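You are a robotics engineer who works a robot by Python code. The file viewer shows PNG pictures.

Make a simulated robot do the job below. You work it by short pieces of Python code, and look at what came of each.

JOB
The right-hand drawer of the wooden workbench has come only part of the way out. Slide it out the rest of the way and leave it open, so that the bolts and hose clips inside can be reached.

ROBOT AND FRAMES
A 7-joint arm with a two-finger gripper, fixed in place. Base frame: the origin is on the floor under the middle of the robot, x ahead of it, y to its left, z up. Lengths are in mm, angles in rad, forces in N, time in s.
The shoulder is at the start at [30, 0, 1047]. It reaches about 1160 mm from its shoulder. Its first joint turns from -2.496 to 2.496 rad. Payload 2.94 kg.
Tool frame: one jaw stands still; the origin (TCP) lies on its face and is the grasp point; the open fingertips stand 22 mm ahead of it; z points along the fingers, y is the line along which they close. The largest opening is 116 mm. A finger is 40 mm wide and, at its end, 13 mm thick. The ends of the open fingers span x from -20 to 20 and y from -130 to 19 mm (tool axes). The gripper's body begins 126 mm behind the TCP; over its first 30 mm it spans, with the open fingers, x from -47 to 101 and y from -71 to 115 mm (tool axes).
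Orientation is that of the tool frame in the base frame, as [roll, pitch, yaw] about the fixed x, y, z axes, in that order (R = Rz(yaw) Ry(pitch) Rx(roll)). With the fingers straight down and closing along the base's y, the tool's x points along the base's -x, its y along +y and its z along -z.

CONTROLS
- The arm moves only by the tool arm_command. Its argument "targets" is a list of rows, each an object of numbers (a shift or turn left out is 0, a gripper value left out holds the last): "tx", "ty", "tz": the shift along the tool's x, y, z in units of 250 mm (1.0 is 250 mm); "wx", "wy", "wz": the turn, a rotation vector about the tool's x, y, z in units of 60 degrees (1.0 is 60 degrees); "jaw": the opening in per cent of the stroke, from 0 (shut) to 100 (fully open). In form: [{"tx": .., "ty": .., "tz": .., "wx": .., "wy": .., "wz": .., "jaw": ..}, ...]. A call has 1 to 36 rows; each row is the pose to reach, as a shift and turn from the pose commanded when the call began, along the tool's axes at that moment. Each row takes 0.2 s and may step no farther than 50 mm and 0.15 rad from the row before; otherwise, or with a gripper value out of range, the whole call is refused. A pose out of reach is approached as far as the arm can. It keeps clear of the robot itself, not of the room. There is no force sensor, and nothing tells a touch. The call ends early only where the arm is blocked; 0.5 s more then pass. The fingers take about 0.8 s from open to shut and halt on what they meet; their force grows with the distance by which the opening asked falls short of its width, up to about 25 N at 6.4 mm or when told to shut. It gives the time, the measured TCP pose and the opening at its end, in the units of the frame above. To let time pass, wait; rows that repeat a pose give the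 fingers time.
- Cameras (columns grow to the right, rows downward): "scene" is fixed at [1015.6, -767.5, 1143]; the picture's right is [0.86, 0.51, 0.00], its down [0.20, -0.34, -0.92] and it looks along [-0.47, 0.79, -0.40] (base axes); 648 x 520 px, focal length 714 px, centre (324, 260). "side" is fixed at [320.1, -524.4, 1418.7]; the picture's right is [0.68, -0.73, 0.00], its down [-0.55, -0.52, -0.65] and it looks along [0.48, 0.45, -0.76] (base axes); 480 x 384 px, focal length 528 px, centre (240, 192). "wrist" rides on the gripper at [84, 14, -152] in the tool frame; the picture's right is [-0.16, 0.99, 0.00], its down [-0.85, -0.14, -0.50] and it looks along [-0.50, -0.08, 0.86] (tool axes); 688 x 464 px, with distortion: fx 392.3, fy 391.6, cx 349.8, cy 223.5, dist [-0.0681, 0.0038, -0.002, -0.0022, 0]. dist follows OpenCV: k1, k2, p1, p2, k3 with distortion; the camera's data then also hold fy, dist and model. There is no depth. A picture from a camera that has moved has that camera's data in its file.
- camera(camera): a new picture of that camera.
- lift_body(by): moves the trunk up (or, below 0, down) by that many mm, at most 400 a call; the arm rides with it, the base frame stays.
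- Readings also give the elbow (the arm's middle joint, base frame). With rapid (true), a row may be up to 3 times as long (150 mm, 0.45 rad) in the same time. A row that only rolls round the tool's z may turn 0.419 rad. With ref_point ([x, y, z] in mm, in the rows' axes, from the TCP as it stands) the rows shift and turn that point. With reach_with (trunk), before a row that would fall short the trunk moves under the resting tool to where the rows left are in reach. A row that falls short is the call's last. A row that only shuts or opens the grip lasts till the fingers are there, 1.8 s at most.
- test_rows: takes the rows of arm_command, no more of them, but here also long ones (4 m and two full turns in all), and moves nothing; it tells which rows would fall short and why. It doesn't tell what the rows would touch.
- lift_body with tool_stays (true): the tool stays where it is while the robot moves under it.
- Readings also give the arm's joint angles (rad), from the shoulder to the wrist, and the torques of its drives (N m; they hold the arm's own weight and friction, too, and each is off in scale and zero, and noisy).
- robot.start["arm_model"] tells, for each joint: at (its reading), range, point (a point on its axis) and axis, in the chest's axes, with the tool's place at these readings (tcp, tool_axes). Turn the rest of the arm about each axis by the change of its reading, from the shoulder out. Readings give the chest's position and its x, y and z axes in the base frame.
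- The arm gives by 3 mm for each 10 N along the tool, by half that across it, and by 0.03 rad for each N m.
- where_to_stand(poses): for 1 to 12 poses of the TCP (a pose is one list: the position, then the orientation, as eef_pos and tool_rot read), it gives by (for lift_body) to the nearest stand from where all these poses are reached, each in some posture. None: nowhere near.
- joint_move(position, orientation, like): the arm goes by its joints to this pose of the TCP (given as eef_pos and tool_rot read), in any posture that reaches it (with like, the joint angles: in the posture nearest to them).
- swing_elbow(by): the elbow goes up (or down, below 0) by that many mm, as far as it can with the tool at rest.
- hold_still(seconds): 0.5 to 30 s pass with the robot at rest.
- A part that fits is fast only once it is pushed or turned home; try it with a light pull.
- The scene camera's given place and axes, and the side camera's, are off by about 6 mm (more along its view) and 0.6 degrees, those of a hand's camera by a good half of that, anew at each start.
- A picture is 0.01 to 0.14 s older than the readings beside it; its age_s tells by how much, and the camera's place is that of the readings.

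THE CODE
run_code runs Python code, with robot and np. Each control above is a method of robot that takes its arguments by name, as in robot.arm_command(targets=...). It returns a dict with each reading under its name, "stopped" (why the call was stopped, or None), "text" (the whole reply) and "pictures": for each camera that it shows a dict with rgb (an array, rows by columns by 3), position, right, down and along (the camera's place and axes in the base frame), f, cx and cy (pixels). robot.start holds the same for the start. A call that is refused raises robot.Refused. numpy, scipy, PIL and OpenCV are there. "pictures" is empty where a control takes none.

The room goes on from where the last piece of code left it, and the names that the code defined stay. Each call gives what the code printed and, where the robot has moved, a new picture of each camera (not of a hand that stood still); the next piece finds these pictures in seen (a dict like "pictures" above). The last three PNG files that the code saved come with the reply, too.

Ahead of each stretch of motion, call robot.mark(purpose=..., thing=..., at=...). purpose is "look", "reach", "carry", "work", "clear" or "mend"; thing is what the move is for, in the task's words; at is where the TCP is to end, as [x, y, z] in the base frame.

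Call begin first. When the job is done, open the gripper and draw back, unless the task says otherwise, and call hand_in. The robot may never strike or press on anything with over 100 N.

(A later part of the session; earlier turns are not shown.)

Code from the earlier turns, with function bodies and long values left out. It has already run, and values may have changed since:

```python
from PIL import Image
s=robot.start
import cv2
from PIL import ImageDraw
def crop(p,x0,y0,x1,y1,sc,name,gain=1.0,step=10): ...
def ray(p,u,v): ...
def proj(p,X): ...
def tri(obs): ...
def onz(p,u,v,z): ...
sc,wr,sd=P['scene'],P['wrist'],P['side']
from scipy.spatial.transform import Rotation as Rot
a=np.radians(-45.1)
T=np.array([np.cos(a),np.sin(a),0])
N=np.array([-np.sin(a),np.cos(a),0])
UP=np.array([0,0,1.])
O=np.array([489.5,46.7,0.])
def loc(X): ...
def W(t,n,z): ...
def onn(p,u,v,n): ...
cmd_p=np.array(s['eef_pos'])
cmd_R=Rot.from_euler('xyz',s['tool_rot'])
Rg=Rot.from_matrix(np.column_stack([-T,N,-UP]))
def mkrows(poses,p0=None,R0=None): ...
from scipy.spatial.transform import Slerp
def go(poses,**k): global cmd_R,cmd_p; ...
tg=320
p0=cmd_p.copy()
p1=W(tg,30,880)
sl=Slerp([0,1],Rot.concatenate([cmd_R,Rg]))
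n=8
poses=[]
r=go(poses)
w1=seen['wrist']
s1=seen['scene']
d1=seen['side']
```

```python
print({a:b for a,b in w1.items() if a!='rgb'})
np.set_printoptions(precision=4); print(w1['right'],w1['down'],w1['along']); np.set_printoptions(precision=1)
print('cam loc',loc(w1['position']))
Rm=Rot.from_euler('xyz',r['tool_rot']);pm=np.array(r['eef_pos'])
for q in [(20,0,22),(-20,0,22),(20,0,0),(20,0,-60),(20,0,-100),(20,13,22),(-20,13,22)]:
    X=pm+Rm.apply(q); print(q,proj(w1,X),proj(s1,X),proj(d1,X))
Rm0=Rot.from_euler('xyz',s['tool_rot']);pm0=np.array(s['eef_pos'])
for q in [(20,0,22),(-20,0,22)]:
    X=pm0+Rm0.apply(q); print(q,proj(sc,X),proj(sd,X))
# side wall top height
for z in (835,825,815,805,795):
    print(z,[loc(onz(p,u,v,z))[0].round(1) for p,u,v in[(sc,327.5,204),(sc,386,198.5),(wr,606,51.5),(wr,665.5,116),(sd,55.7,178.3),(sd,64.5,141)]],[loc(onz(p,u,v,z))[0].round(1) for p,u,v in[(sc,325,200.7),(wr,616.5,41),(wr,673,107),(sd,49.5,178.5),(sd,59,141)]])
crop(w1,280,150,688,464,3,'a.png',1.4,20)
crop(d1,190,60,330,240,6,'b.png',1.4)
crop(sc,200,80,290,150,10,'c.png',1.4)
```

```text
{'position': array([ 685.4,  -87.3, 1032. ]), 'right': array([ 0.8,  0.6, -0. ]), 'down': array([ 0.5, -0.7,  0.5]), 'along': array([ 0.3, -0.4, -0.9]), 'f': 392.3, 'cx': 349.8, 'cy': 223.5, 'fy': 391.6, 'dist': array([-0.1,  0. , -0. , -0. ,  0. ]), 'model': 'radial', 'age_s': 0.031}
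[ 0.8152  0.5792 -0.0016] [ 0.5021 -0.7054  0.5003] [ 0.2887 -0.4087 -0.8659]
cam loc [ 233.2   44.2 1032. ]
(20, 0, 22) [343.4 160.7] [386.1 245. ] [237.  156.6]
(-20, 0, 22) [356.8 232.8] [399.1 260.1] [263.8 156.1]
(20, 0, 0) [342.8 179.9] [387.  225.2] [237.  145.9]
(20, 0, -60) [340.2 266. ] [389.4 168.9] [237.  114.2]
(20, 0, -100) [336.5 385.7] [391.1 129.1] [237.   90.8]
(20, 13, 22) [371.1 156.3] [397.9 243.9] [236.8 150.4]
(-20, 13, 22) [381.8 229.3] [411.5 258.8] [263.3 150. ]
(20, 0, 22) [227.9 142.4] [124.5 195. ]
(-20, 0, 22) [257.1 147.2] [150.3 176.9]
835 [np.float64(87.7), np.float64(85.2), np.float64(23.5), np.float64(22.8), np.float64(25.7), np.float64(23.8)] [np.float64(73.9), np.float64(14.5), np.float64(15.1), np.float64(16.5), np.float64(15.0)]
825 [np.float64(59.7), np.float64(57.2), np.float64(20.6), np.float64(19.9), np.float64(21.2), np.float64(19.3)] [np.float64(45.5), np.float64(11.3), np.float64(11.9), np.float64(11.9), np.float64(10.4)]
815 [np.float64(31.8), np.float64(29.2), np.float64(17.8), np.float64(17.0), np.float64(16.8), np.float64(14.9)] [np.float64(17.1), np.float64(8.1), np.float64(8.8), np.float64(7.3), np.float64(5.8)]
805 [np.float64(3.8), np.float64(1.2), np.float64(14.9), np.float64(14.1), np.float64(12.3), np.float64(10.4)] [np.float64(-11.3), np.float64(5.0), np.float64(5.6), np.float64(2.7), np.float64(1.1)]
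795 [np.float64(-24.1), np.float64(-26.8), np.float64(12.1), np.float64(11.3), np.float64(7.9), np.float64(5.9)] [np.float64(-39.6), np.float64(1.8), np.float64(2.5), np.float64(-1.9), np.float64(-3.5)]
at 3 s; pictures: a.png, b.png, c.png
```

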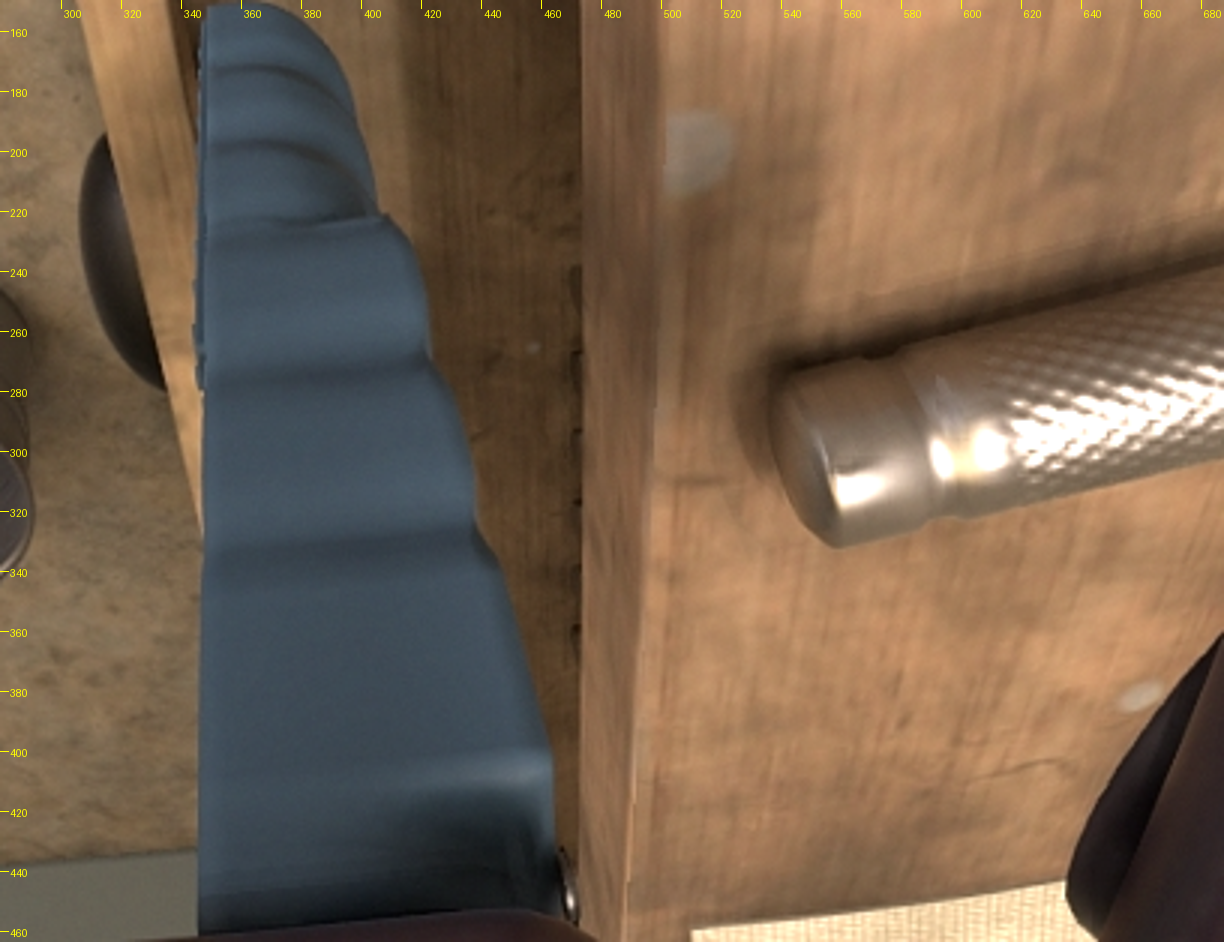

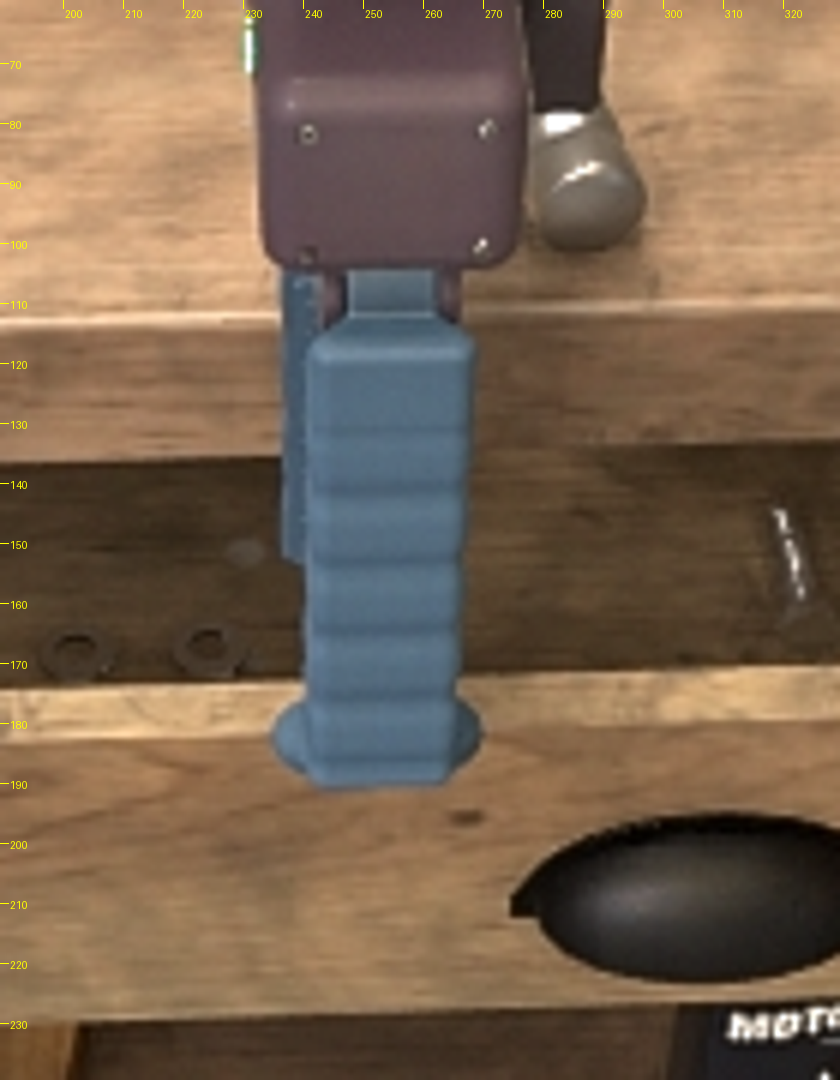

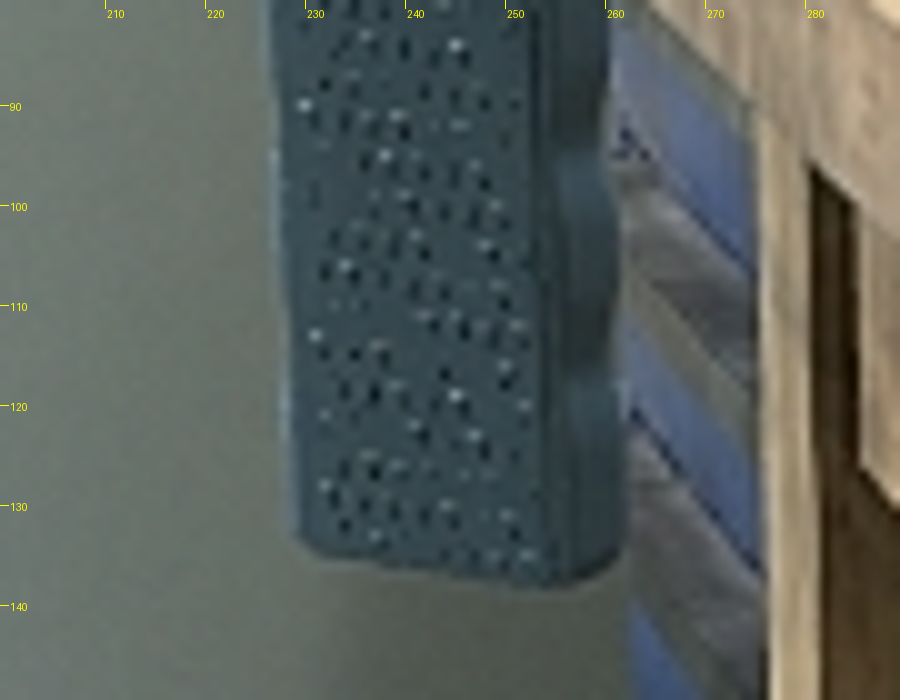

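```python
def tiles(lst,name,R=16,sc_=8,gain=1.7,cols=5):
    n=len(lst);S=2*R*sc_
    im=Image.new('RGB',(S*cols,S*((n+cols-1)//cols)))
    for i,(p,u,v) in enumerate(lst):
        a=np.clip(p['rgb'].astype(np.float32)*gain,0,255).astype(np.uint8)
        M=np.array([[1/sc_,0,u-R],[0,1/sc_,v-R]],float)
        t=Image.fromarray(cv2.warpAffine(a,M,(S,S),flags=cv2.INTER_CUBIC|cv2.WARP_INVERSE_MAP))
        d=ImageDraw.Draw(t); c=S//2
        d.line([(c-6,c),(c+6,c)],fill=(0,255,0)); d.line([(c,c-6),(c,c+6)],fill=(0,255,0)); d.text((3,3),f'{i}: {u},{v}',fill=(255,255,0))
        im.paste(t,((i%cols)*S,(i//cols)*S))
    im.save(name)
tiles([(sc,464.5,224),(sd,253.5,110),(w1,512,201),(w1,659,382),(sd,343.5,64.5),
(sc,496.5,334),(wr,465,289),(sd,230,151.3),(w1,468,64),(sc,374.5,319),
(sc,613,328),(sd,400,99),(w1,510,460),(sd,267,195.7),(wr,336,290.5),
(sc,459,332),(sd,224,168),(wr,448,267),(w1,473,44),(w1,457,265),
(sc,531,445),(wr,343,351),(sc,421.5,288.5),(wr,518,201),(d1,158,171)],'a.png')
```

```text
at 3 s; pictures: a.png
```

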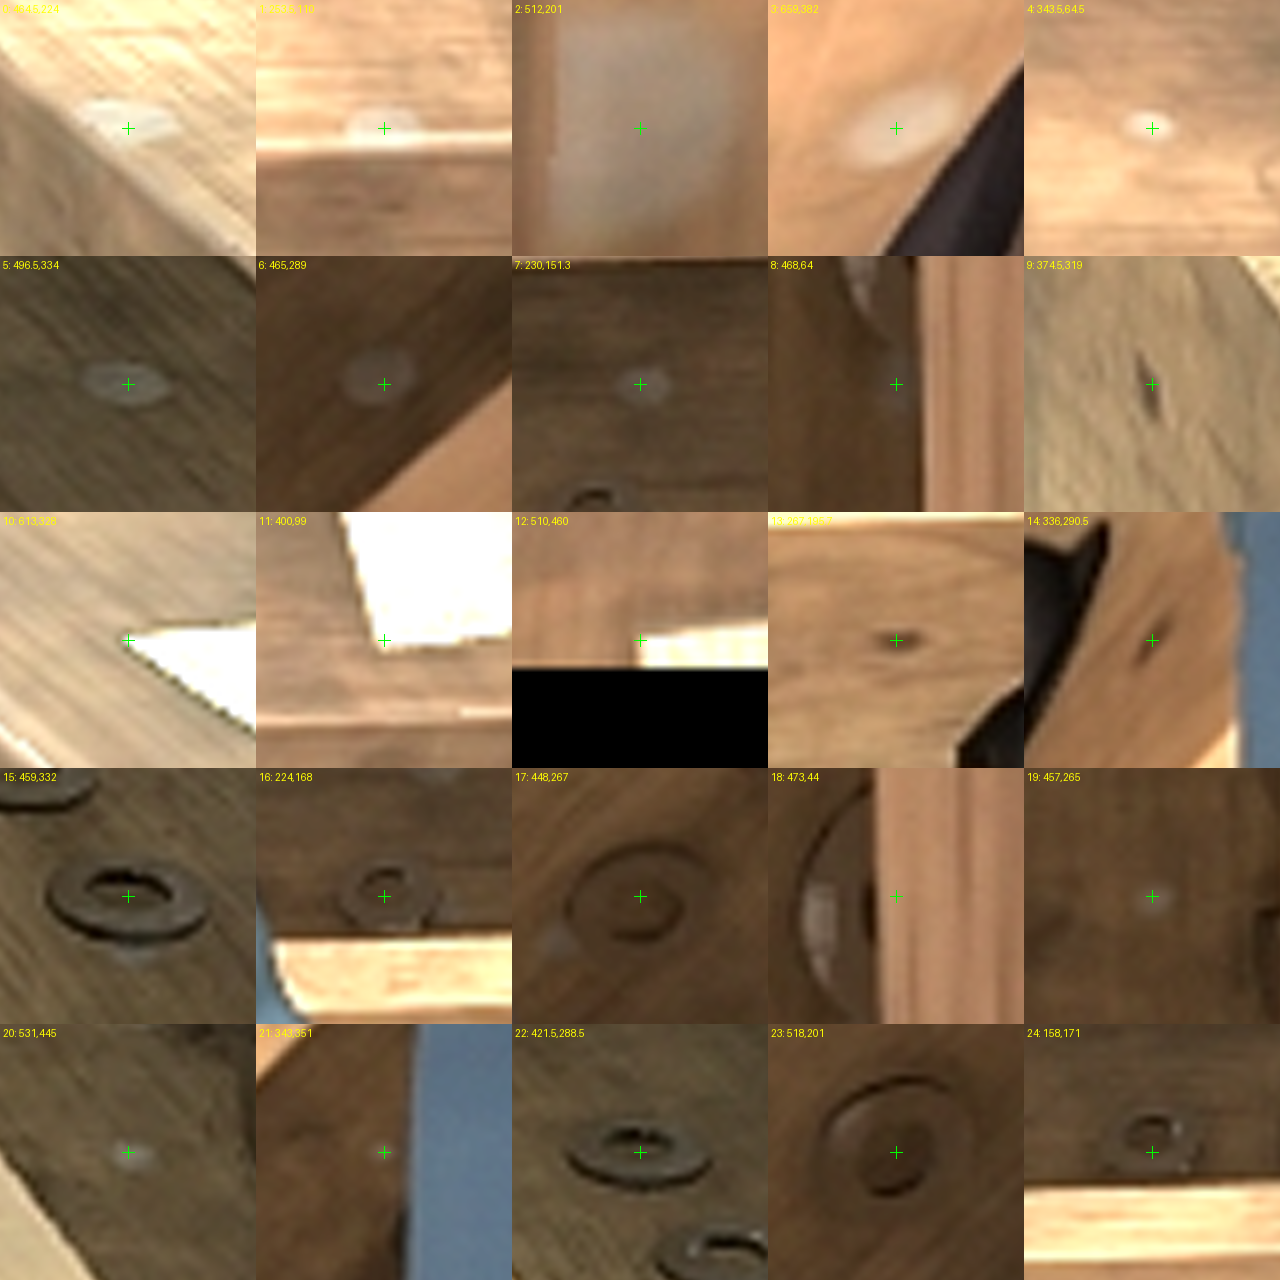

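```python
from scipy.optimize import least_squares
cams={'sc':sc,'sd':sd,'w0':wr,'w1':w1}
pts={
'TLo':[('sc',299.5,183.8),('w0',617,8),('sd',35,187.7)],
'TLi':[('sc',311.3,183.2),('w0',630.5,24),('sd',37.5,178.5)],
'BLo':[('sc',300.7,260),('w0',545,3.5),('sd',55.7,234.5)],
'knot':[('sc',374.1,319.3),('sd',267,195.9),('w0',336,290.7)],
'wash4':[('sc',459,331.7),('sd',224,167.5),('w0',448,267),('w1',474,45)],
'wash1':[('sc',421.5,288.3),('w0',518,200.7),('sd',158,169.6)],
'spot':[('sc',496.3,334),('w0',464.4,288),('sd',230.3,151.4)],
'spot2':[('w1',457,265.2),('sc',531,445.3),('w0',343,351)],
'spot3':[('w1',660,381.7),('sd',343.3,64.2)],
'cloth':[('sc',612,327.7),('sd',399.3,100.2),('w1',510,459.5)],
'espot':[('sc',463.8,223.2),('sd',253.4,110.3),('w1',509,202)],
}
outer=[('sd',35,187.7),('sd',260,180.7),('sd',479,174.3),('sc',299.5,183.8),('sc',398,320),('sc',479,432),('w0',617,8),('w0',520,114.5),('w0',346,301),('w0',190,463),('w1',271.5,0),('w1',315.5,195),('w1',346.5,325)]
inner=[('sd',37.5,178.5),('sd',260,172.3),('sd',479,166),('sc',311.3,183.2),('sc',417.5,320),('sc',479,398),('w0',630.5,24),('w0',524,139),('w0',346,323),('w0',205,463),('w1',306.3,0),('w1',343.5,190)]
names=list(pts)
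X0=np.array([tri([(cams[c],u,v) for c,u,v in pts[k]])[0] for k in names])
def adj(p,e):
    q=dict(p);B=np.column_stack([p['right'],p['down'],p['along']])
    q['position']=p['position']+B@e[:3]; B2=B@Rot.from_rotvec(e[3:]).as_matrix()
    q['right'],q['down'],q['along']=B2.T; return q
def getc(x):
    return {'sc':adj(sc,x[0:6]),'sd':adj(sd,x[6:12]),'w0':adj(wr,x[12:18]+x[18:24]),'w1':adj(w1,x[12:18]+x[24:30])}
sig=np.array(([4,4,7]+[.007]*3)*2+[2.5,2.5,3.5]+[.005]*3+([1]*3+[.003]*3)*2)
def res(x):
    C=getc(x); out=list(x[:30]/sig)
    ang,no,ni,z=x[30:34]; Nn=np.array([-np.sin(ang),np.cos(ang),0]);Tt=np.array([np.cos(ang),np.sin(ang),0])
    X=x[34:].reshape(-1,3)
    for k,Xk in zip(names,X):
        for c,u,v in pts[k]: out+=list((proj(C[c],Xk)-[u,v])/0.7)
    for L,nn in((outer,no),(inner,ni)):
        A=O+nn*Nn+z*UP
        for c,u,v in L:
            o,d=ray(C[c],u,v); m=np.cross(A-o,Tt); m/=np.linalg.norm(m); out.append(d@m*C[c]['f']/0.7)
    out.append((X[0,2]-z)/0.5); out.append(((X[0]-X[2])@Nn)/0.5); out.append(((X[0]-X[2])@Tt)/0.5)
    return np.array(out)
x0=np.concatenate([np.zeros(30),[a,0,18,835],X0.ravel()])
f=least_squares(res,x0,x_scale=np.concatenate([sig,[.01,1,1,1],np.ones(X0.size)]),loss='soft_l1')
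x=f.x;print('cost',f.cost,'ang',np.degrees(x[30]),x[31:34]); print(np.round(x[:30]/sig,1))
print(np.round(res(x)[30:],1))
for k,Xk in zip(names,x[34:].reshape(-1,3)): print(k,loc(Xk))
C=getc(x); zt=x[33]
print('outer',loc(onz(C['w1'],315.5,195,zt)),'inner',loc(onz(C['w1'],343.5,190,zt)))
for z in (zt-20,zt-25,zt-30): print(z,[loc(onz(C['w1'],u,v,z))[1].round(1) for u,v in[(312,0),(329,0),(353.5,148)]])
print('floor edge',[loc(onz(C['w1'],u,v,x[34:].reshape(-1,3)[6,2])) for u,v in[(337,0),(361,148)]])
print('fixed tip',loc(tri([(C['sc'],386.5,239),(C['sd'],236.7,153),(C['w1'],348,152)])[0]))
```

```text
cost 8.337251233963778 ang -45.0735645477997 [  5.7  23.1 820.5]
[ 0.1  1.4  0.1 -1.1  0.   0.2 -0.2  0.7  0.3 -0.8 -0.   0.8 -0.1  0.5
 -1.8 -0.4  0.2 -0.4  0.   0.2  0.  -0.2  0.  -0.6 -0.1 -0.  -0.3 -0.
  0.1  0.3]
[ 0.1  0.2 -0.1 -0.4 -0.2 -0.4 -0.1 -0.1  0.2  0.2 -0.1  0.6  0.  -0.
 -0.   0.   0.6 -0.3 -0.   0.1 -0.2 -0.3 -0.2 -0.  -1.4  0.2  0.   0.5
 -0.   0.6  0.6 -0.1  0.   0.1 -0.2  0.1 -0.4 -0.3  0.1 -0.2  0.  -0.3
  0.4  0.1 -0.2  0.1  0.4 -0.2 -0.1 -0.6 -0.1 -0.1  0.  -0.4 -0.1  0.2
 -0.3 -0.1  0.   0.2  0.2 -0.2  0.2  0.  -0.1 -0.1  0.4 -0.2 -0.3 -0.1
  0.1  0.3 -0.3  0.1  0.3  0.6 -0.9  0.5 -0.3 -0.4 -0.1 -0.2  0.2  0.2
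 -0.8  0.6 -0.2 -0.3  0.3  0.4 -0.1  0.   0.1  0.3]
TLo [ -7.2   5.8 820.6]
TLi [ -7.1  22.9 820.5]
BLo [ -7.4   5.7 701.3]
knot [342.2   5.3 786. ]
wash4 [275.4 133.  716.1]
wash1 [155.1 134.2 715.7]
spot [288.3 176.3 714.4]
spot2 [483.1 113.1 714.8]
spot3 [483.9 218.2 874.9]
cloth [555.6 117.6 877. ]
espot [325.2 104.5 875.1]
outer [332.2   5.6 820.5] inner [331.7  23.2 820.5]
800.5351072372611 [np.float64(24.1), np.float64(33.1), np.float64(32.6)]
795.5351072372611 [np.float64(23.7), np.float64(32.8), np.float64(32.3)]
790.5351072372611 [np.float64(23.2), np.float64(32.6), np.float64(32.1)]
floor edge [array([229.1,  34.8, 714.4]), array([343.8,  34.8, 714.4])]
fixed tip [296.4  32.2 854. ]
at 3 s; pictures: none, as the robot has not moved
```

```python
tg=310
robot.mark(purpose='reach',thing='right-hand drawer',at=[float(v) for v in W(tg,34,800)])
poses=[(W(318,38,871),Rg,50),(W(314,45,851),Rg,50),(W(311,46,827),Rg,50),(W(tg,44,808),Rg,48),(W(tg,39,801),Rg,42),(W(tg,34,800),Rg,33),(W(tg,33.5,800),Rg,22)]
r=go(poses)
```

```text
stopped None t 5.3 loc [308.7  33.8 800.8] cmd [310.   33.5 800. ] rot err [ 2.  1. -1.] open 27.8 tq [-2.8, -25.91, -2.74, -9.06, 0.68, -1.73, -0.11]
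at 5 s; pictures: scene, wrist, side
```

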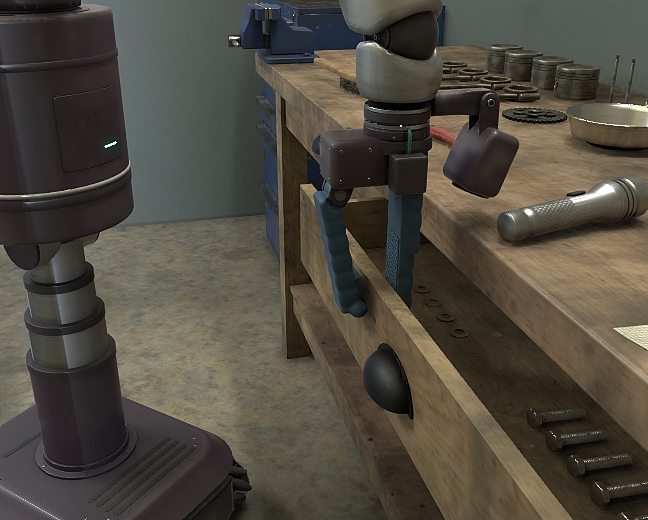

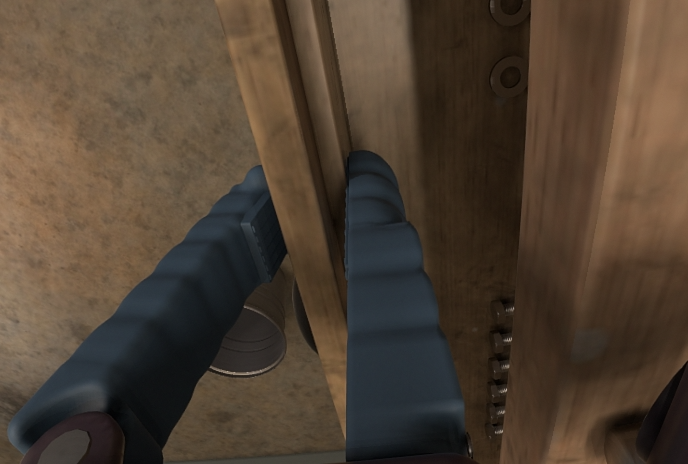

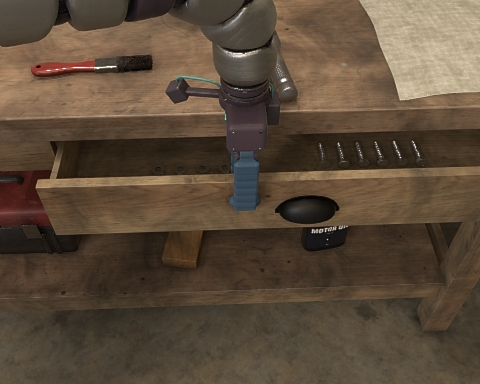

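```python
r_grip=r; g0=seen
n0=33.5
def pull(n_to,nrows):
    n_from=loc(cmd_p)[1]
    poses=[]
    for i in range(1,nrows+1):
        u=i/nrows; e=0.5*u+0.5*(3*u*u-2*u**3)
        poses.append((W(tg,n_from+(n_to-n_from)*e,800),Rg,None))
    return go(poses)
robot.mark(purpose='work',thing='right-hand drawer',at=[float(v) for v in W(tg,n0-100,800)])
r=pull(n0-100,8)
print(r['text'])
```

```text
stopped None t 7.3 loc [308.8 -66.  801.2] cmd [310.  -66.5 800. ] rot err [-5. -3. -3.] open 27.7 tq [0.03, -21.69, 0.35, -0.21, -0.66, 4.03, -0.03]
time: 7.3
eef_pos: [660.7, -218.6, 801.2]
tool_rot: [3.137, 0.003, 2.357]
opening: 27.7
joint angles: [0.209, 0.456, 0.093, 0.176, -0.037, 0.353, 0.412]
joint torques: [0.03, -21.69, 0.35, -0.21, -0.66, 4.03, -0.03]
elbow: [486.4, -153.0, 1244.4]
joints allow a turn about the tool's z of: [2.793, -3.665]
trunk travel left (down, up): [-225.0, 265.0]
chest position: [3.6, -0.9, 1129.9]
chest axes: [[1.0, -0.0001, -0.0029], [0.0001, 1.0, 0.001], [0.0029, -0.001, 1.0]]
at 7 s; pictures: scene, wrist, side
```

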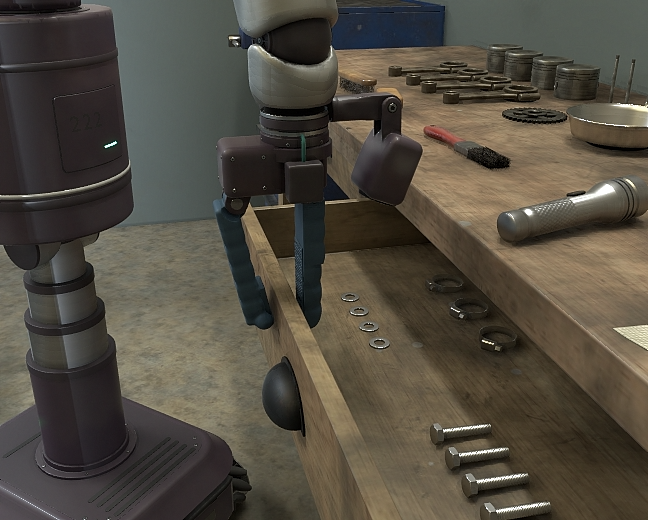

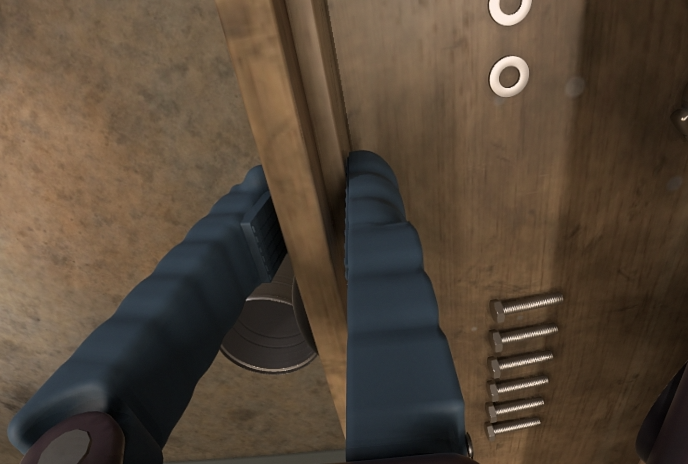

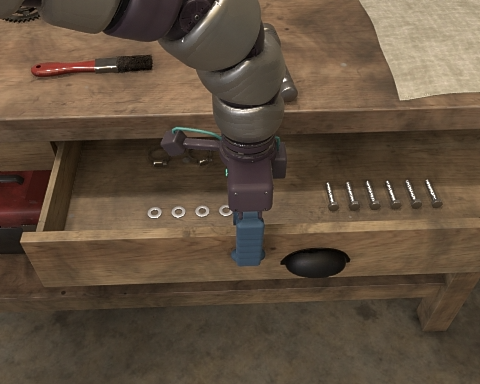

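```python
g1=seen; r_1=r
am=s['arm_model']
def jac(r):
    q=np.array(r['joint angles'])-np.array(am['at'])
    pts_=np.array(am['point'],float);ax=np.array(am['axis'],float);tcp=np.array(am['tcp'],float)
    for i in range(7):
        R=Rot.from_rotvec(ax[i]*q[i])
        pts_[i+1:]=pts_[i]+R.apply(pts_[i+1:]-pts_[i]) if i<6 else pts_[i+1:]
        if i<6: ax[i+1:]=R.apply(ax[i+1:])
        tcp=pts_[i]+R.apply(tcp-pts_[i])
    B=np.array(r['chest axes']).T
    J=np.array([B@np.cross(ax[i],tcp-pts_[i]) for i in range(7)])/1000
    return J,B@tcp+np.array(r['chest position'])
np.set_printoptions(precision=2)
for rr in (r_grip,r_1):
    J,tc=jac(rr); print(tc,rr['eef_pos'],'torque per N of pull',J@(-N),rr['joint torques'])
C1={k:adj(g1[n_],e) for k,n_,e in [('sc','scene',x[0:6]),('sd','side',x[6:12]),('w','wrist',x[12:18])]}
print('washer4',loc(onz(C1['sc'],379.3,343.2,716.1)),'washer1',loc(onz(C1['sc'],350,297.3,715.7)),loc(onz(C1['sd'],154.5,212.5,715.7)))
print('clips',[loc(onz(C1['sc'],u,v,720)) for u,v in[(445,283),(469,309),(498,339)]])
print('left handle',loc(onn(C['sc'],331,156,140)), 'apron corner',loc(tri([(C['sd'],50,169.5),(C['w0'],652,80.5)])[0]))
crop(g1['scene'],220,160,648,520,3,'a.png',1.5,20)
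crop(g1['side'],0,100,480,320,3,'b.png',1.5,20)
```

```text
[ 636.67 -132.48  743.23] [731.4, -148.1, 800.8] torque per N of pull [ 0.52  0.93  0.78  0.77 -0.27  0.41  0.  ] [-2.8, -25.91, -2.74, -9.06, 0.68, -1.73, -0.11]
[ 601.29 -195.31  758.01] [660.7, -218.6, 801.2] torque per N of pull [ 0.54  0.82  0.58  0.64 -0.26  0.32  0.  ] [0.03, -21.69, 0.35, -0.21, -0.66, 4.03, -0.03]
washer4 [276.91  34.75 716.1 ] washer1 [156.38  34.77 715.7 ] [156.36  34.47 715.7 ]
clips [array([155.8 , 167.24, 720.  ]), array([232.17, 166.72, 720.  ]), array([308.23, 167.67, 720.  ])]
left handle [-338.07  140.    761.98] apron corner [-26.77 129.01 733.47]
at 7 s; pictures: a.png, b.png
```

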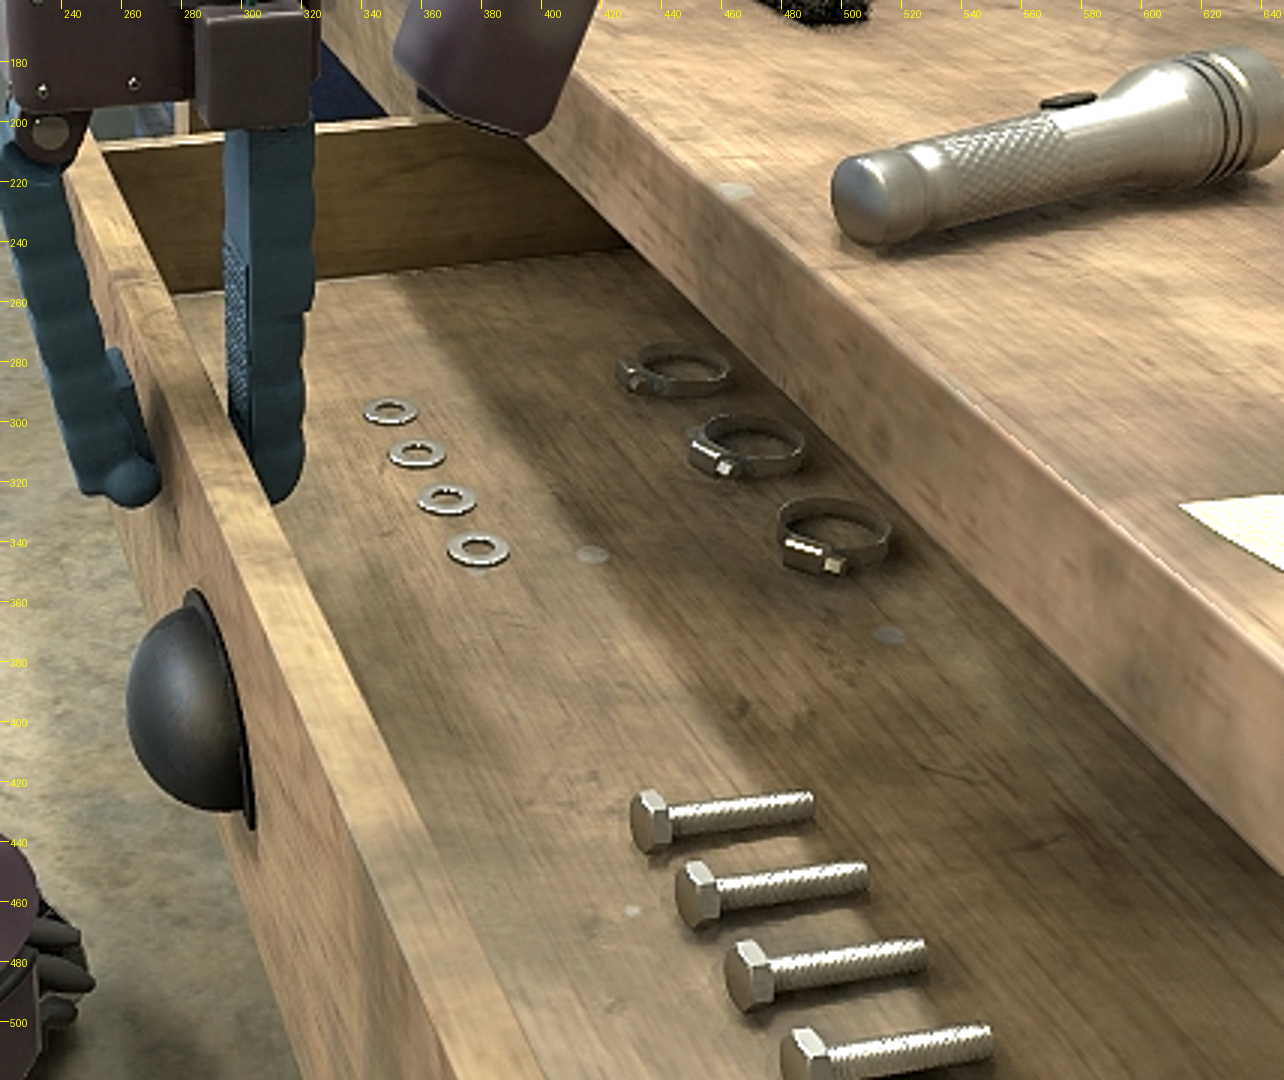

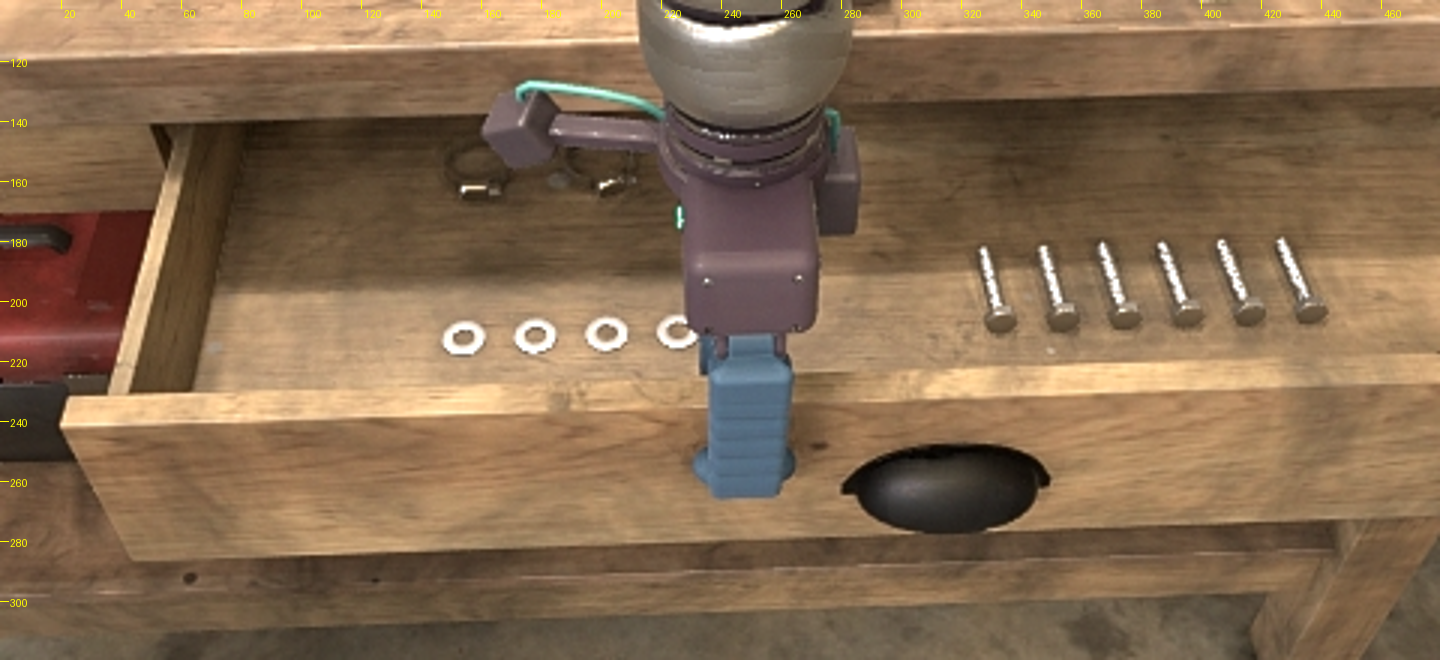

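```python
robot.mark(purpose='work',thing='right-hand drawer',at=[float(v) for v in W(tg,n0-210,800)])
log=[]
def creep(maxn):
    global r
    for k in range(maxn):
        nn=loc(cmd_p)[1]-9
        r=go([(W(tg,nn,800),Rg,None)])
        lag=loc(r['eef_pos'])[1]-nn
        log.append((nn,lag,r['joint torques'],r['pictures']))
        if r['stopped'] or lag>2.0 or abs(r['joint torques'][5])>7.0:
            print('halt: lag',lag); break
creep(12)
```

```text
stopped None t 7.8 loc [309.21 -74.48 800.7 ] cmd [310.  -75.5 800. ] rot err [-8. -2. -3.] open 27.7 tq [0.32, -26.29, 0.56, -3.39, -0.87, 3.08, 0.09]
stopped None t 8.7 loc [307.67 -83.26 802.  ] cmd [310.  -84.5 800. ] rot err [ 2.  2. -2.] open 27.7 tq [1.24, -23.45, 1.24, -9.63, -0.77, -0.84, -0.12]
stopped None t 9.3 loc [309.31 -90.68 801.3 ] cmd [310.  -93.5 800. ] rot err [ 0. -3. -2.] open 27.8 tq [1.51, -21.97, 1.38, -6.07, -1.14, 1.13, -0.17]
halt: lag 2.8229273342152226
at 9 s; pictures: scene, wrist, side
```

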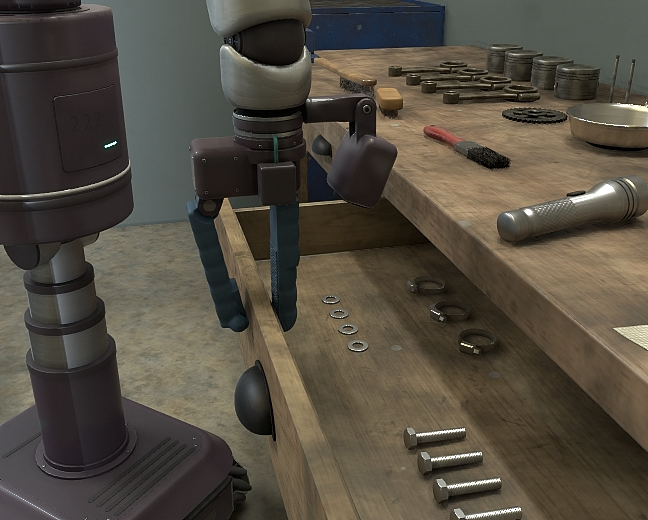

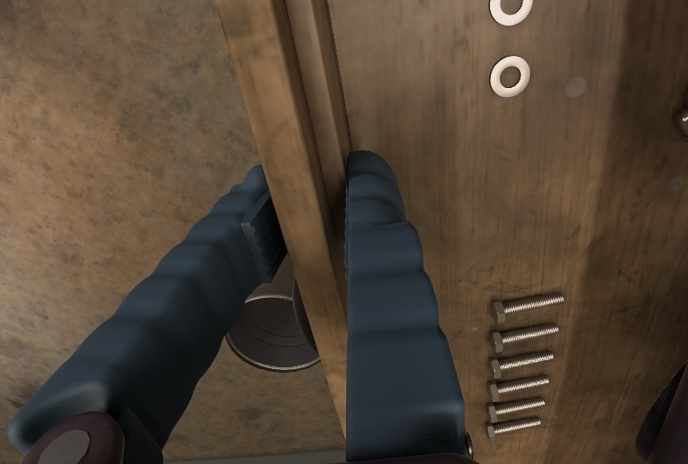

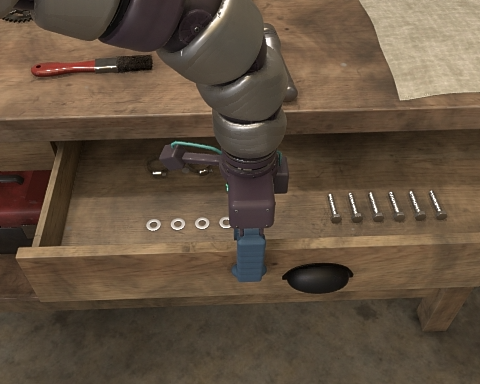

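```python
def washer_n(pics,guess_n):
    # centroid of washer 1 in the side camera, and of washer 4 in the scene camera
    out=[]
    for key,cn,t_,z_ in (('side','sd',156.3,715.7),('scene','sc',276.5,716.1)):
        c=C[cn]; u,v=proj(c,W(t_,guess_n,z_))
        g=pics[key]['rgb'].astype(np.float32).mean(2)
        ref=(g1[key]['rgb'].astype(np.float32).mean(2))
        u0,v0={'side':(154.5,212.5),'scene':(379.3,343.2)}[key]
        tw,th=(19,17) if key=='side' else (25,17)
        tpl=cv2.getRectSubPix(ref,(tw,th),(u0,v0))
        win=cv2.getRectSubPix(g,(tw+22,th+12),(float(u),float(v)))
        up=lambda a:cv2.resize(a,None,fx=5,fy=5,interpolation=cv2.INTER_CUBIC)
        m=cv2.matchTemplate(up(win),up(tpl),cv2.TM_CCOEFF_NORMED); _,sc_,_,(i,j)=cv2.minMaxLoc(m)
        out.append((loc(onz(c,u+i/5-11,v+j/5-6,z_))[1],sc_))
    return out
for nn,lag,tq,pics in log:
    if pics: print(nn,lag,[(round(a_-101.2,1),round(b_,2)) for a_,b_ in washer_n(pics,nn+101.5)])
print([(round(a_-101.2,1),round(b_,2)) for a_,b_ in washer_n(seen,loc(cmd_p)[1]+101.5)])
print(r['text'])
def jac(r,norm=False):
    q=np.array(r['joint angles'])-np.array(am['at'])
    pts_=np.array(am['point'],float);ax=np.array(am['axis'],float);tcp=np.array(am['tcp'],float)
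    if norm: ax/=np.linalg.norm(ax,axis=1)[:,None]
    for i in range(7):
        R=Rot.from_rotvec(ax[i]*q[i])
        if i<6:
            pts_[i+1:]=pts_[i]+R.apply(pts_[i+1:]-pts_[i]); ax[i+1:]=R.apply(ax[i+1:])
        tcp=pts_[i]+R.apply(tcp-pts_[i])
    B=np.array(r['chest axes']).T
    return np.array([B@np.cross(ax[i],tcp-pts_[i]) for i in range(7)])/1000,B@tcp+np.array(r['chest position'])
for nm in (False,True):
    J,tc=jac(r,nm); print(tc,r['eef_pos'],J@-N)
```

```text
[(np.float64(-92.4), 0.96), (np.float64(-92.6), 0.93)]
time: 9.3
eef_pos: [643.6, -236.4, 801.3]
tool_rot: [3.142, 0.003, 2.356]
opening: 27.8
joint angles: [0.232, 0.443, 0.103, 0.197, -0.056, 0.339, 0.382]
joint torques: [1.51, -21.97, 1.38, -6.07, -1.14, 1.13, -0.17]
elbow: [473.7, -165.2, 1251.8]
joints allow a turn about the tool's z of: [2.793, -3.665]
trunk travel left (down, up): [-225.0, 265.0]
chest position: [3.3, -0.5, 1129.9]
chest axes: [[1.0, 0.0, -0.0025], [0.0, 1.0, 0.0007], [0.0025, -0.0007, 1.0]]
[ 587.39 -211.28  763.6 ] [643.6, -236.4, 801.3] [ 0.54  0.78  0.54  0.58 -0.26  0.3   0.  ]
[ 550.2  -148.29  892.59] [643.6, -236.4, 801.3] [ 0.47  0.19  0.03  0.18 -0.24  0.12  0.  ]
at 9 s; pictures: none, as the robot has not moved
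```

```python
import time
def vis_lag():
    pics={k:robot.camera(camera=k)['pictures'][k] for k in ('side','scene')}
    nn=loc(cmd_p)[1]
    o=washer_n(pics,nn+103)
    return [round(a_-101.2-nn,1) for a_,b_ in o],[round(b_,2) for a_,b_ in o]
def creep(maxn,step=9):
    global r
    for k in range(maxn):
        nn=loc(cmd_p)[1]-step
        r=go([(W(tg,nn,800),Rg,None)])
        lag=loc(r['eef_pos'])[1]-nn
        vl,q=vis_lag()
        if max(vl)>2.2: vl,q=vis_lag()
        print('   lag',round(lag,1),'visual',vl,q)
        if r['stopped'] or lag>4.5 or max(vl)>2.2 or max(q)<0.75 or abs(r['joint torques'][5])>7.5:
            print('halt'); break
creep(12)
```

```text
stopped None t 9.9 loc [ 309.39 -100.65  801.2 ] cmd [ 310.  -102.5  800. ] rot err [ 0. -3. -2.] open 27.8 tq [0.76, -18.17, 0.76, -0.85, -0.98, 2.99, -0.21]
   lag 1.9 visual [np.float64(0.5), np.float64(0.3)] [0.96, 0.93]
stopped None t 10.5 loc [ 309.41 -109.84  800.6 ] cmd [ 310.  -111.5  800. ] rot err [ 0. -3. -2.] open 27.8 tq [0.25, -16.0, -0.09, 3.89, -0.72, 5.69, -0.11]
   lag 1.7 visual [np.float64(-0.3), np.float64(-0.5)] [0.93, 0.88]
stopped None t 11.1 loc [ 309.14 -118.04  801.1 ] cmd [ 310.  -120.5  800. ] rot err [ 0. -1. -2.] open 27.8 tq [0.92, -20.86, 0.98, -3.18, -0.92, 2.25, -0.2]
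   lag 2.5 visual [np.float64(-0.3), np.float64(-0.1)] [0.93, 0.9]
stopped None t 11.7 loc [ 308.59 -127.24  802.  ] cmd [ 310.  -129.5  800. ] rot err [-2. -3. -2.] open 27.8 tq [0.41, -23.71, 0.31, -5.83, -0.95, 1.53, -0.13]
   lag 2.3 visual [np.float64(-0.2), np.float64(-0.3)] [0.9, 0.89]
stopped None t 12.3 loc [ 308.68 -134.8   801.2 ] cmd [ 310.  -138.5  800. ] rot err [-5. -4. -1.] open 28.1 tq [1.55, -20.8, 1.14, -8.83, -0.96, 2.48, -0.03]
   lag 3.7 visual [np.float64(0.6), np.float64(0.6)] [0.89, 0.86]
stopped None t 12.9 loc [ 309.47 -145.48  801.8 ] cmd [ 310.  -147.5  800. ] rot err [-5. -4. -1.] open 27.5 tq [2.16, -21.27, 1.11, -3.35, -1.2, 3.17, -0.2]
   lag 2.0 visual [np.float64(-0.6), np.float64(-0.5)] [0.86, 0.84]
stopped None t 13.5 loc [ 310.48 -153.96  802.3 ] cmd [ 310.  -156.5  800. ] rot err [-5. -4. -1.] open 27.5 tq [1.77, -18.57, 1.4, 0.4, -1.3, 4.33, -0.18]
   lag 2.5 visual [np.float64(-0.2), np.float64(-0.1)] [0.85, 0.86]
stopped None t 14.1 loc [ 308.09 -164.01  801.5 ] cmd [ 310.  -165.5  800. ] rot err [-5. -2. -1.] open 27.5 tq [0.68, -19.36, -0.12, -2.51, -0.87, 2.46, -0.19]
   lag 1.5 visual [np.float64(-0.5), np.float64(-0.7)] [0.8, 0.85]
stopped None t 14.7 loc [ 308.46 -173.98  801.6 ] cmd [ 310.  -174.5  800. ] rot err [-5. -2. -1.] open 27.5 tq [0.03, -17.91, -0.75, -0.6, -0.77, 3.63, -0.14]
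   lag 0.5 visual [np.float64(-0.5), np.float64(-0.5)] [0.8, 0.82]
stopped None t 15.2 loc [ 308.48 -184.02  802.2 ] cmd [ 310.  -183.5  800. ] rot err [-3. -2. -1.] open 27.5 tq [0.51, -19.4, -0.63, -2.77, -0.65, 1.99, -0.06]
   lag -0.5 visual [np.float64(-1.5), np.float64(-1.8)] [0.78, 0.79]
stopped None t 15.8 loc [ 309.06 -191.51  802.7 ] cmd [ 310.  -192.5  800. ] rot err [-3. -2. -1.] open 27.5 tq [0.45, -18.32, -0.35, -1.87, -0.83, 2.67, -0.21]
   lag 1.0 visual [np.float64(-1.1), np.float64(-1.6)] [0.74, 0.76]
stopped None t 16.4 loc [ 308.65 -200.56  802.3 ] cmd [ 310.  -201.5  800. ] rot err [-3. -2. -1.] open 27.5 tq [1.0, -17.77, -0.22, -1.67, -0.97, 2.68, -0.22]
   lag 0.9 visual [np.float64(-0.7), np.float64(-1.2)] [0.72, 0.75]
at 16 s; pictures: scene, wrist, side
```

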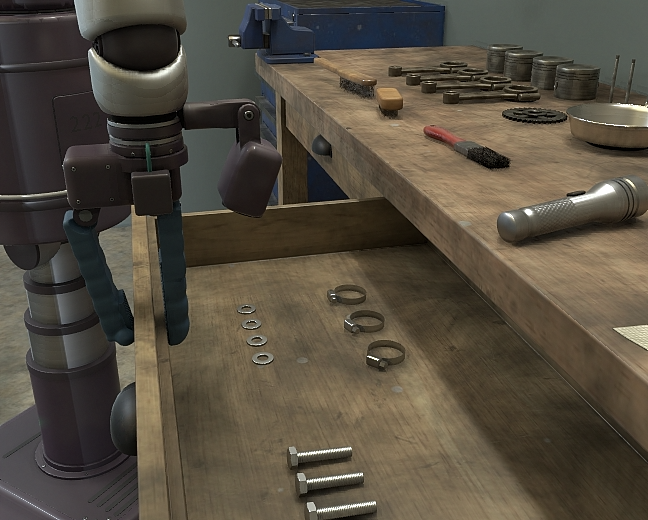

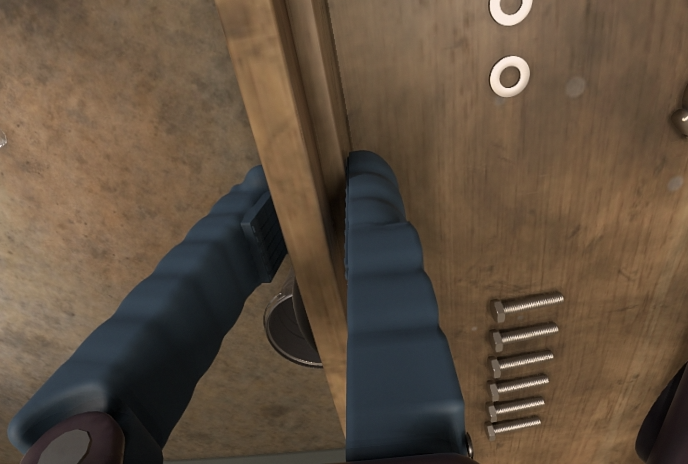

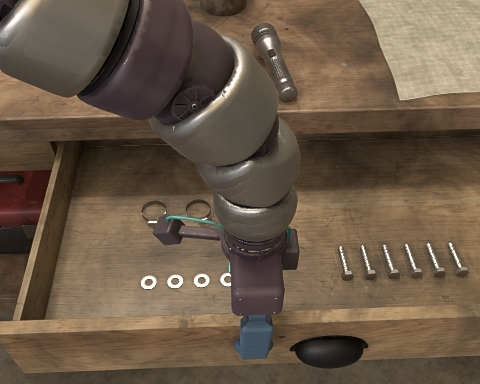

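```python
print('back wall foot',[loc(onz(C['sc'],u,v,714.5)) for u,v in[(480,293),(640,447)]])
g2=seen
base=washer_n(g2,loc(cmd_p)[1]+101)
ref_uv={}
for (key,cn,t_,z_),(nb,_) in zip((('side','sd',156.3,715.7),('scene','sc',276.5,716.1)),base):
    ref_uv[key]=proj(C[cn],W(t_,loc(cmd_p)[1]+101.2,z_))   # present place = zero lag
def washer_n(pics,guess_n):
    out=[]
    for key,cn,t_,z_ in (('side','sd',156.3,715.7),('scene','sc',276.5,716.1)):
        c=C[cn]; u,v=proj(c,W(t_,guess_n,z_))
        g=pics[key]['rgb'].astype(np.float32).mean(2); ref=g2[key]['rgb'].astype(np.float32).mean(2)
        u0,v0=ref_uv[key]; tw,th=(21,19) if key=='side' else (27,17)
        tpl=cv2.getRectSubPix(ref,(tw,th),(float(u0),float(v0)))
        win=cv2.getRectSubPix(g,(tw+22,th+12),(float(u),float(v)))
        up=lambda a:cv2.resize(a,None,fx=5,fy=5,interpolation=cv2.INTER_CUBIC)
        m=cv2.matchTemplate(up(win),up(tpl),cv2.TM_CCOEFF_NORMED); _,sc_,_,(i,j)=cv2.minMaxLoc(m)
        out.append((loc(onz(c,u+i/5-11,v+j/5-6,z_))[1],sc_))
    return out
robot.mark(purpose='work',thing='right-hand drawer',at=[float(v) for v in W(tg,n0-270,800)])
creep(8,8)
```

```text
back wall foot [array([184.94, 204.74, 714.5 ]), array([509.98, 208.37, 714.5 ])]
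stopped None t 16.8 loc [ 307.59 -202.19  802.4 ] cmd [ 310.  -209.5  800. ] rot err [-7. -2. -1.] open 27.5 tq [9.42, -12.53, 6.37, -0.09, -4.41, 6.28, -0.21]
   lag 7.3 visual [np.float64(6.3), np.float64(6.2)] [0.99, 0.94]
halt
at 17 s; pictures: scene, wrist, side
```

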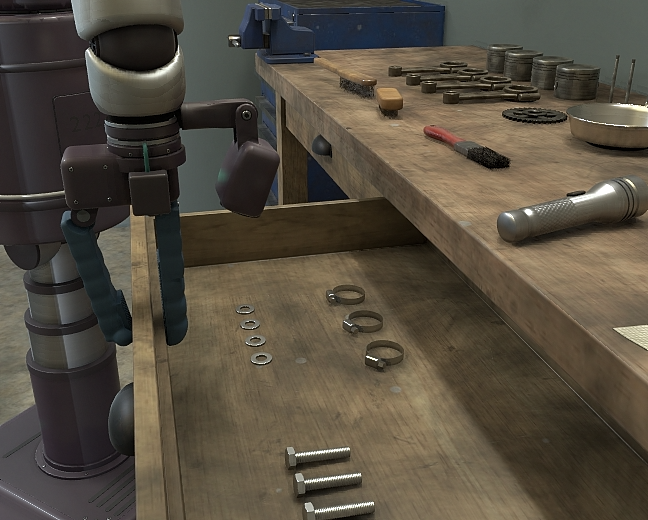

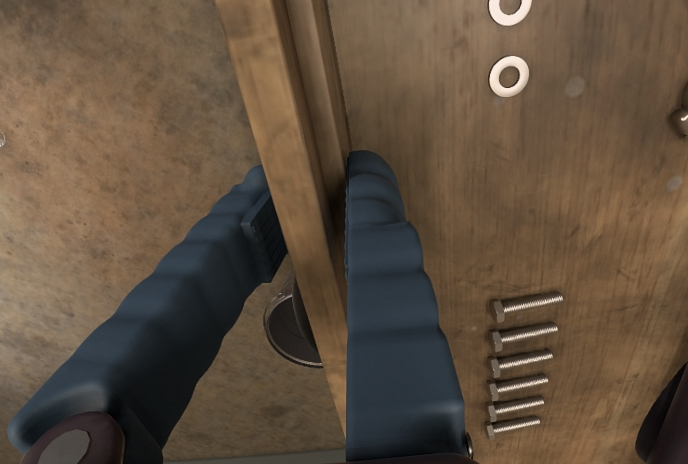

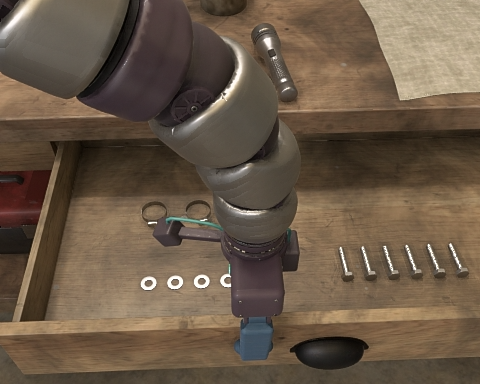

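```python
rc=robot.camera(camera='side'); print(rc['text']); print(vis_lag())
if 'eef_pos' in rc: print(loc(rc['eef_pos']))
crop(seen['scene'],100,170,648,520,2,'a.png',1.7,20)
crop(seen['side'],0,100,240,384,4,'b.png',1.7,20)
```

```text
taken
([np.float64(6.3), np.float64(6.2)], [0.99, 0.94])
at 17 s; pictures: a.png, b.png
```

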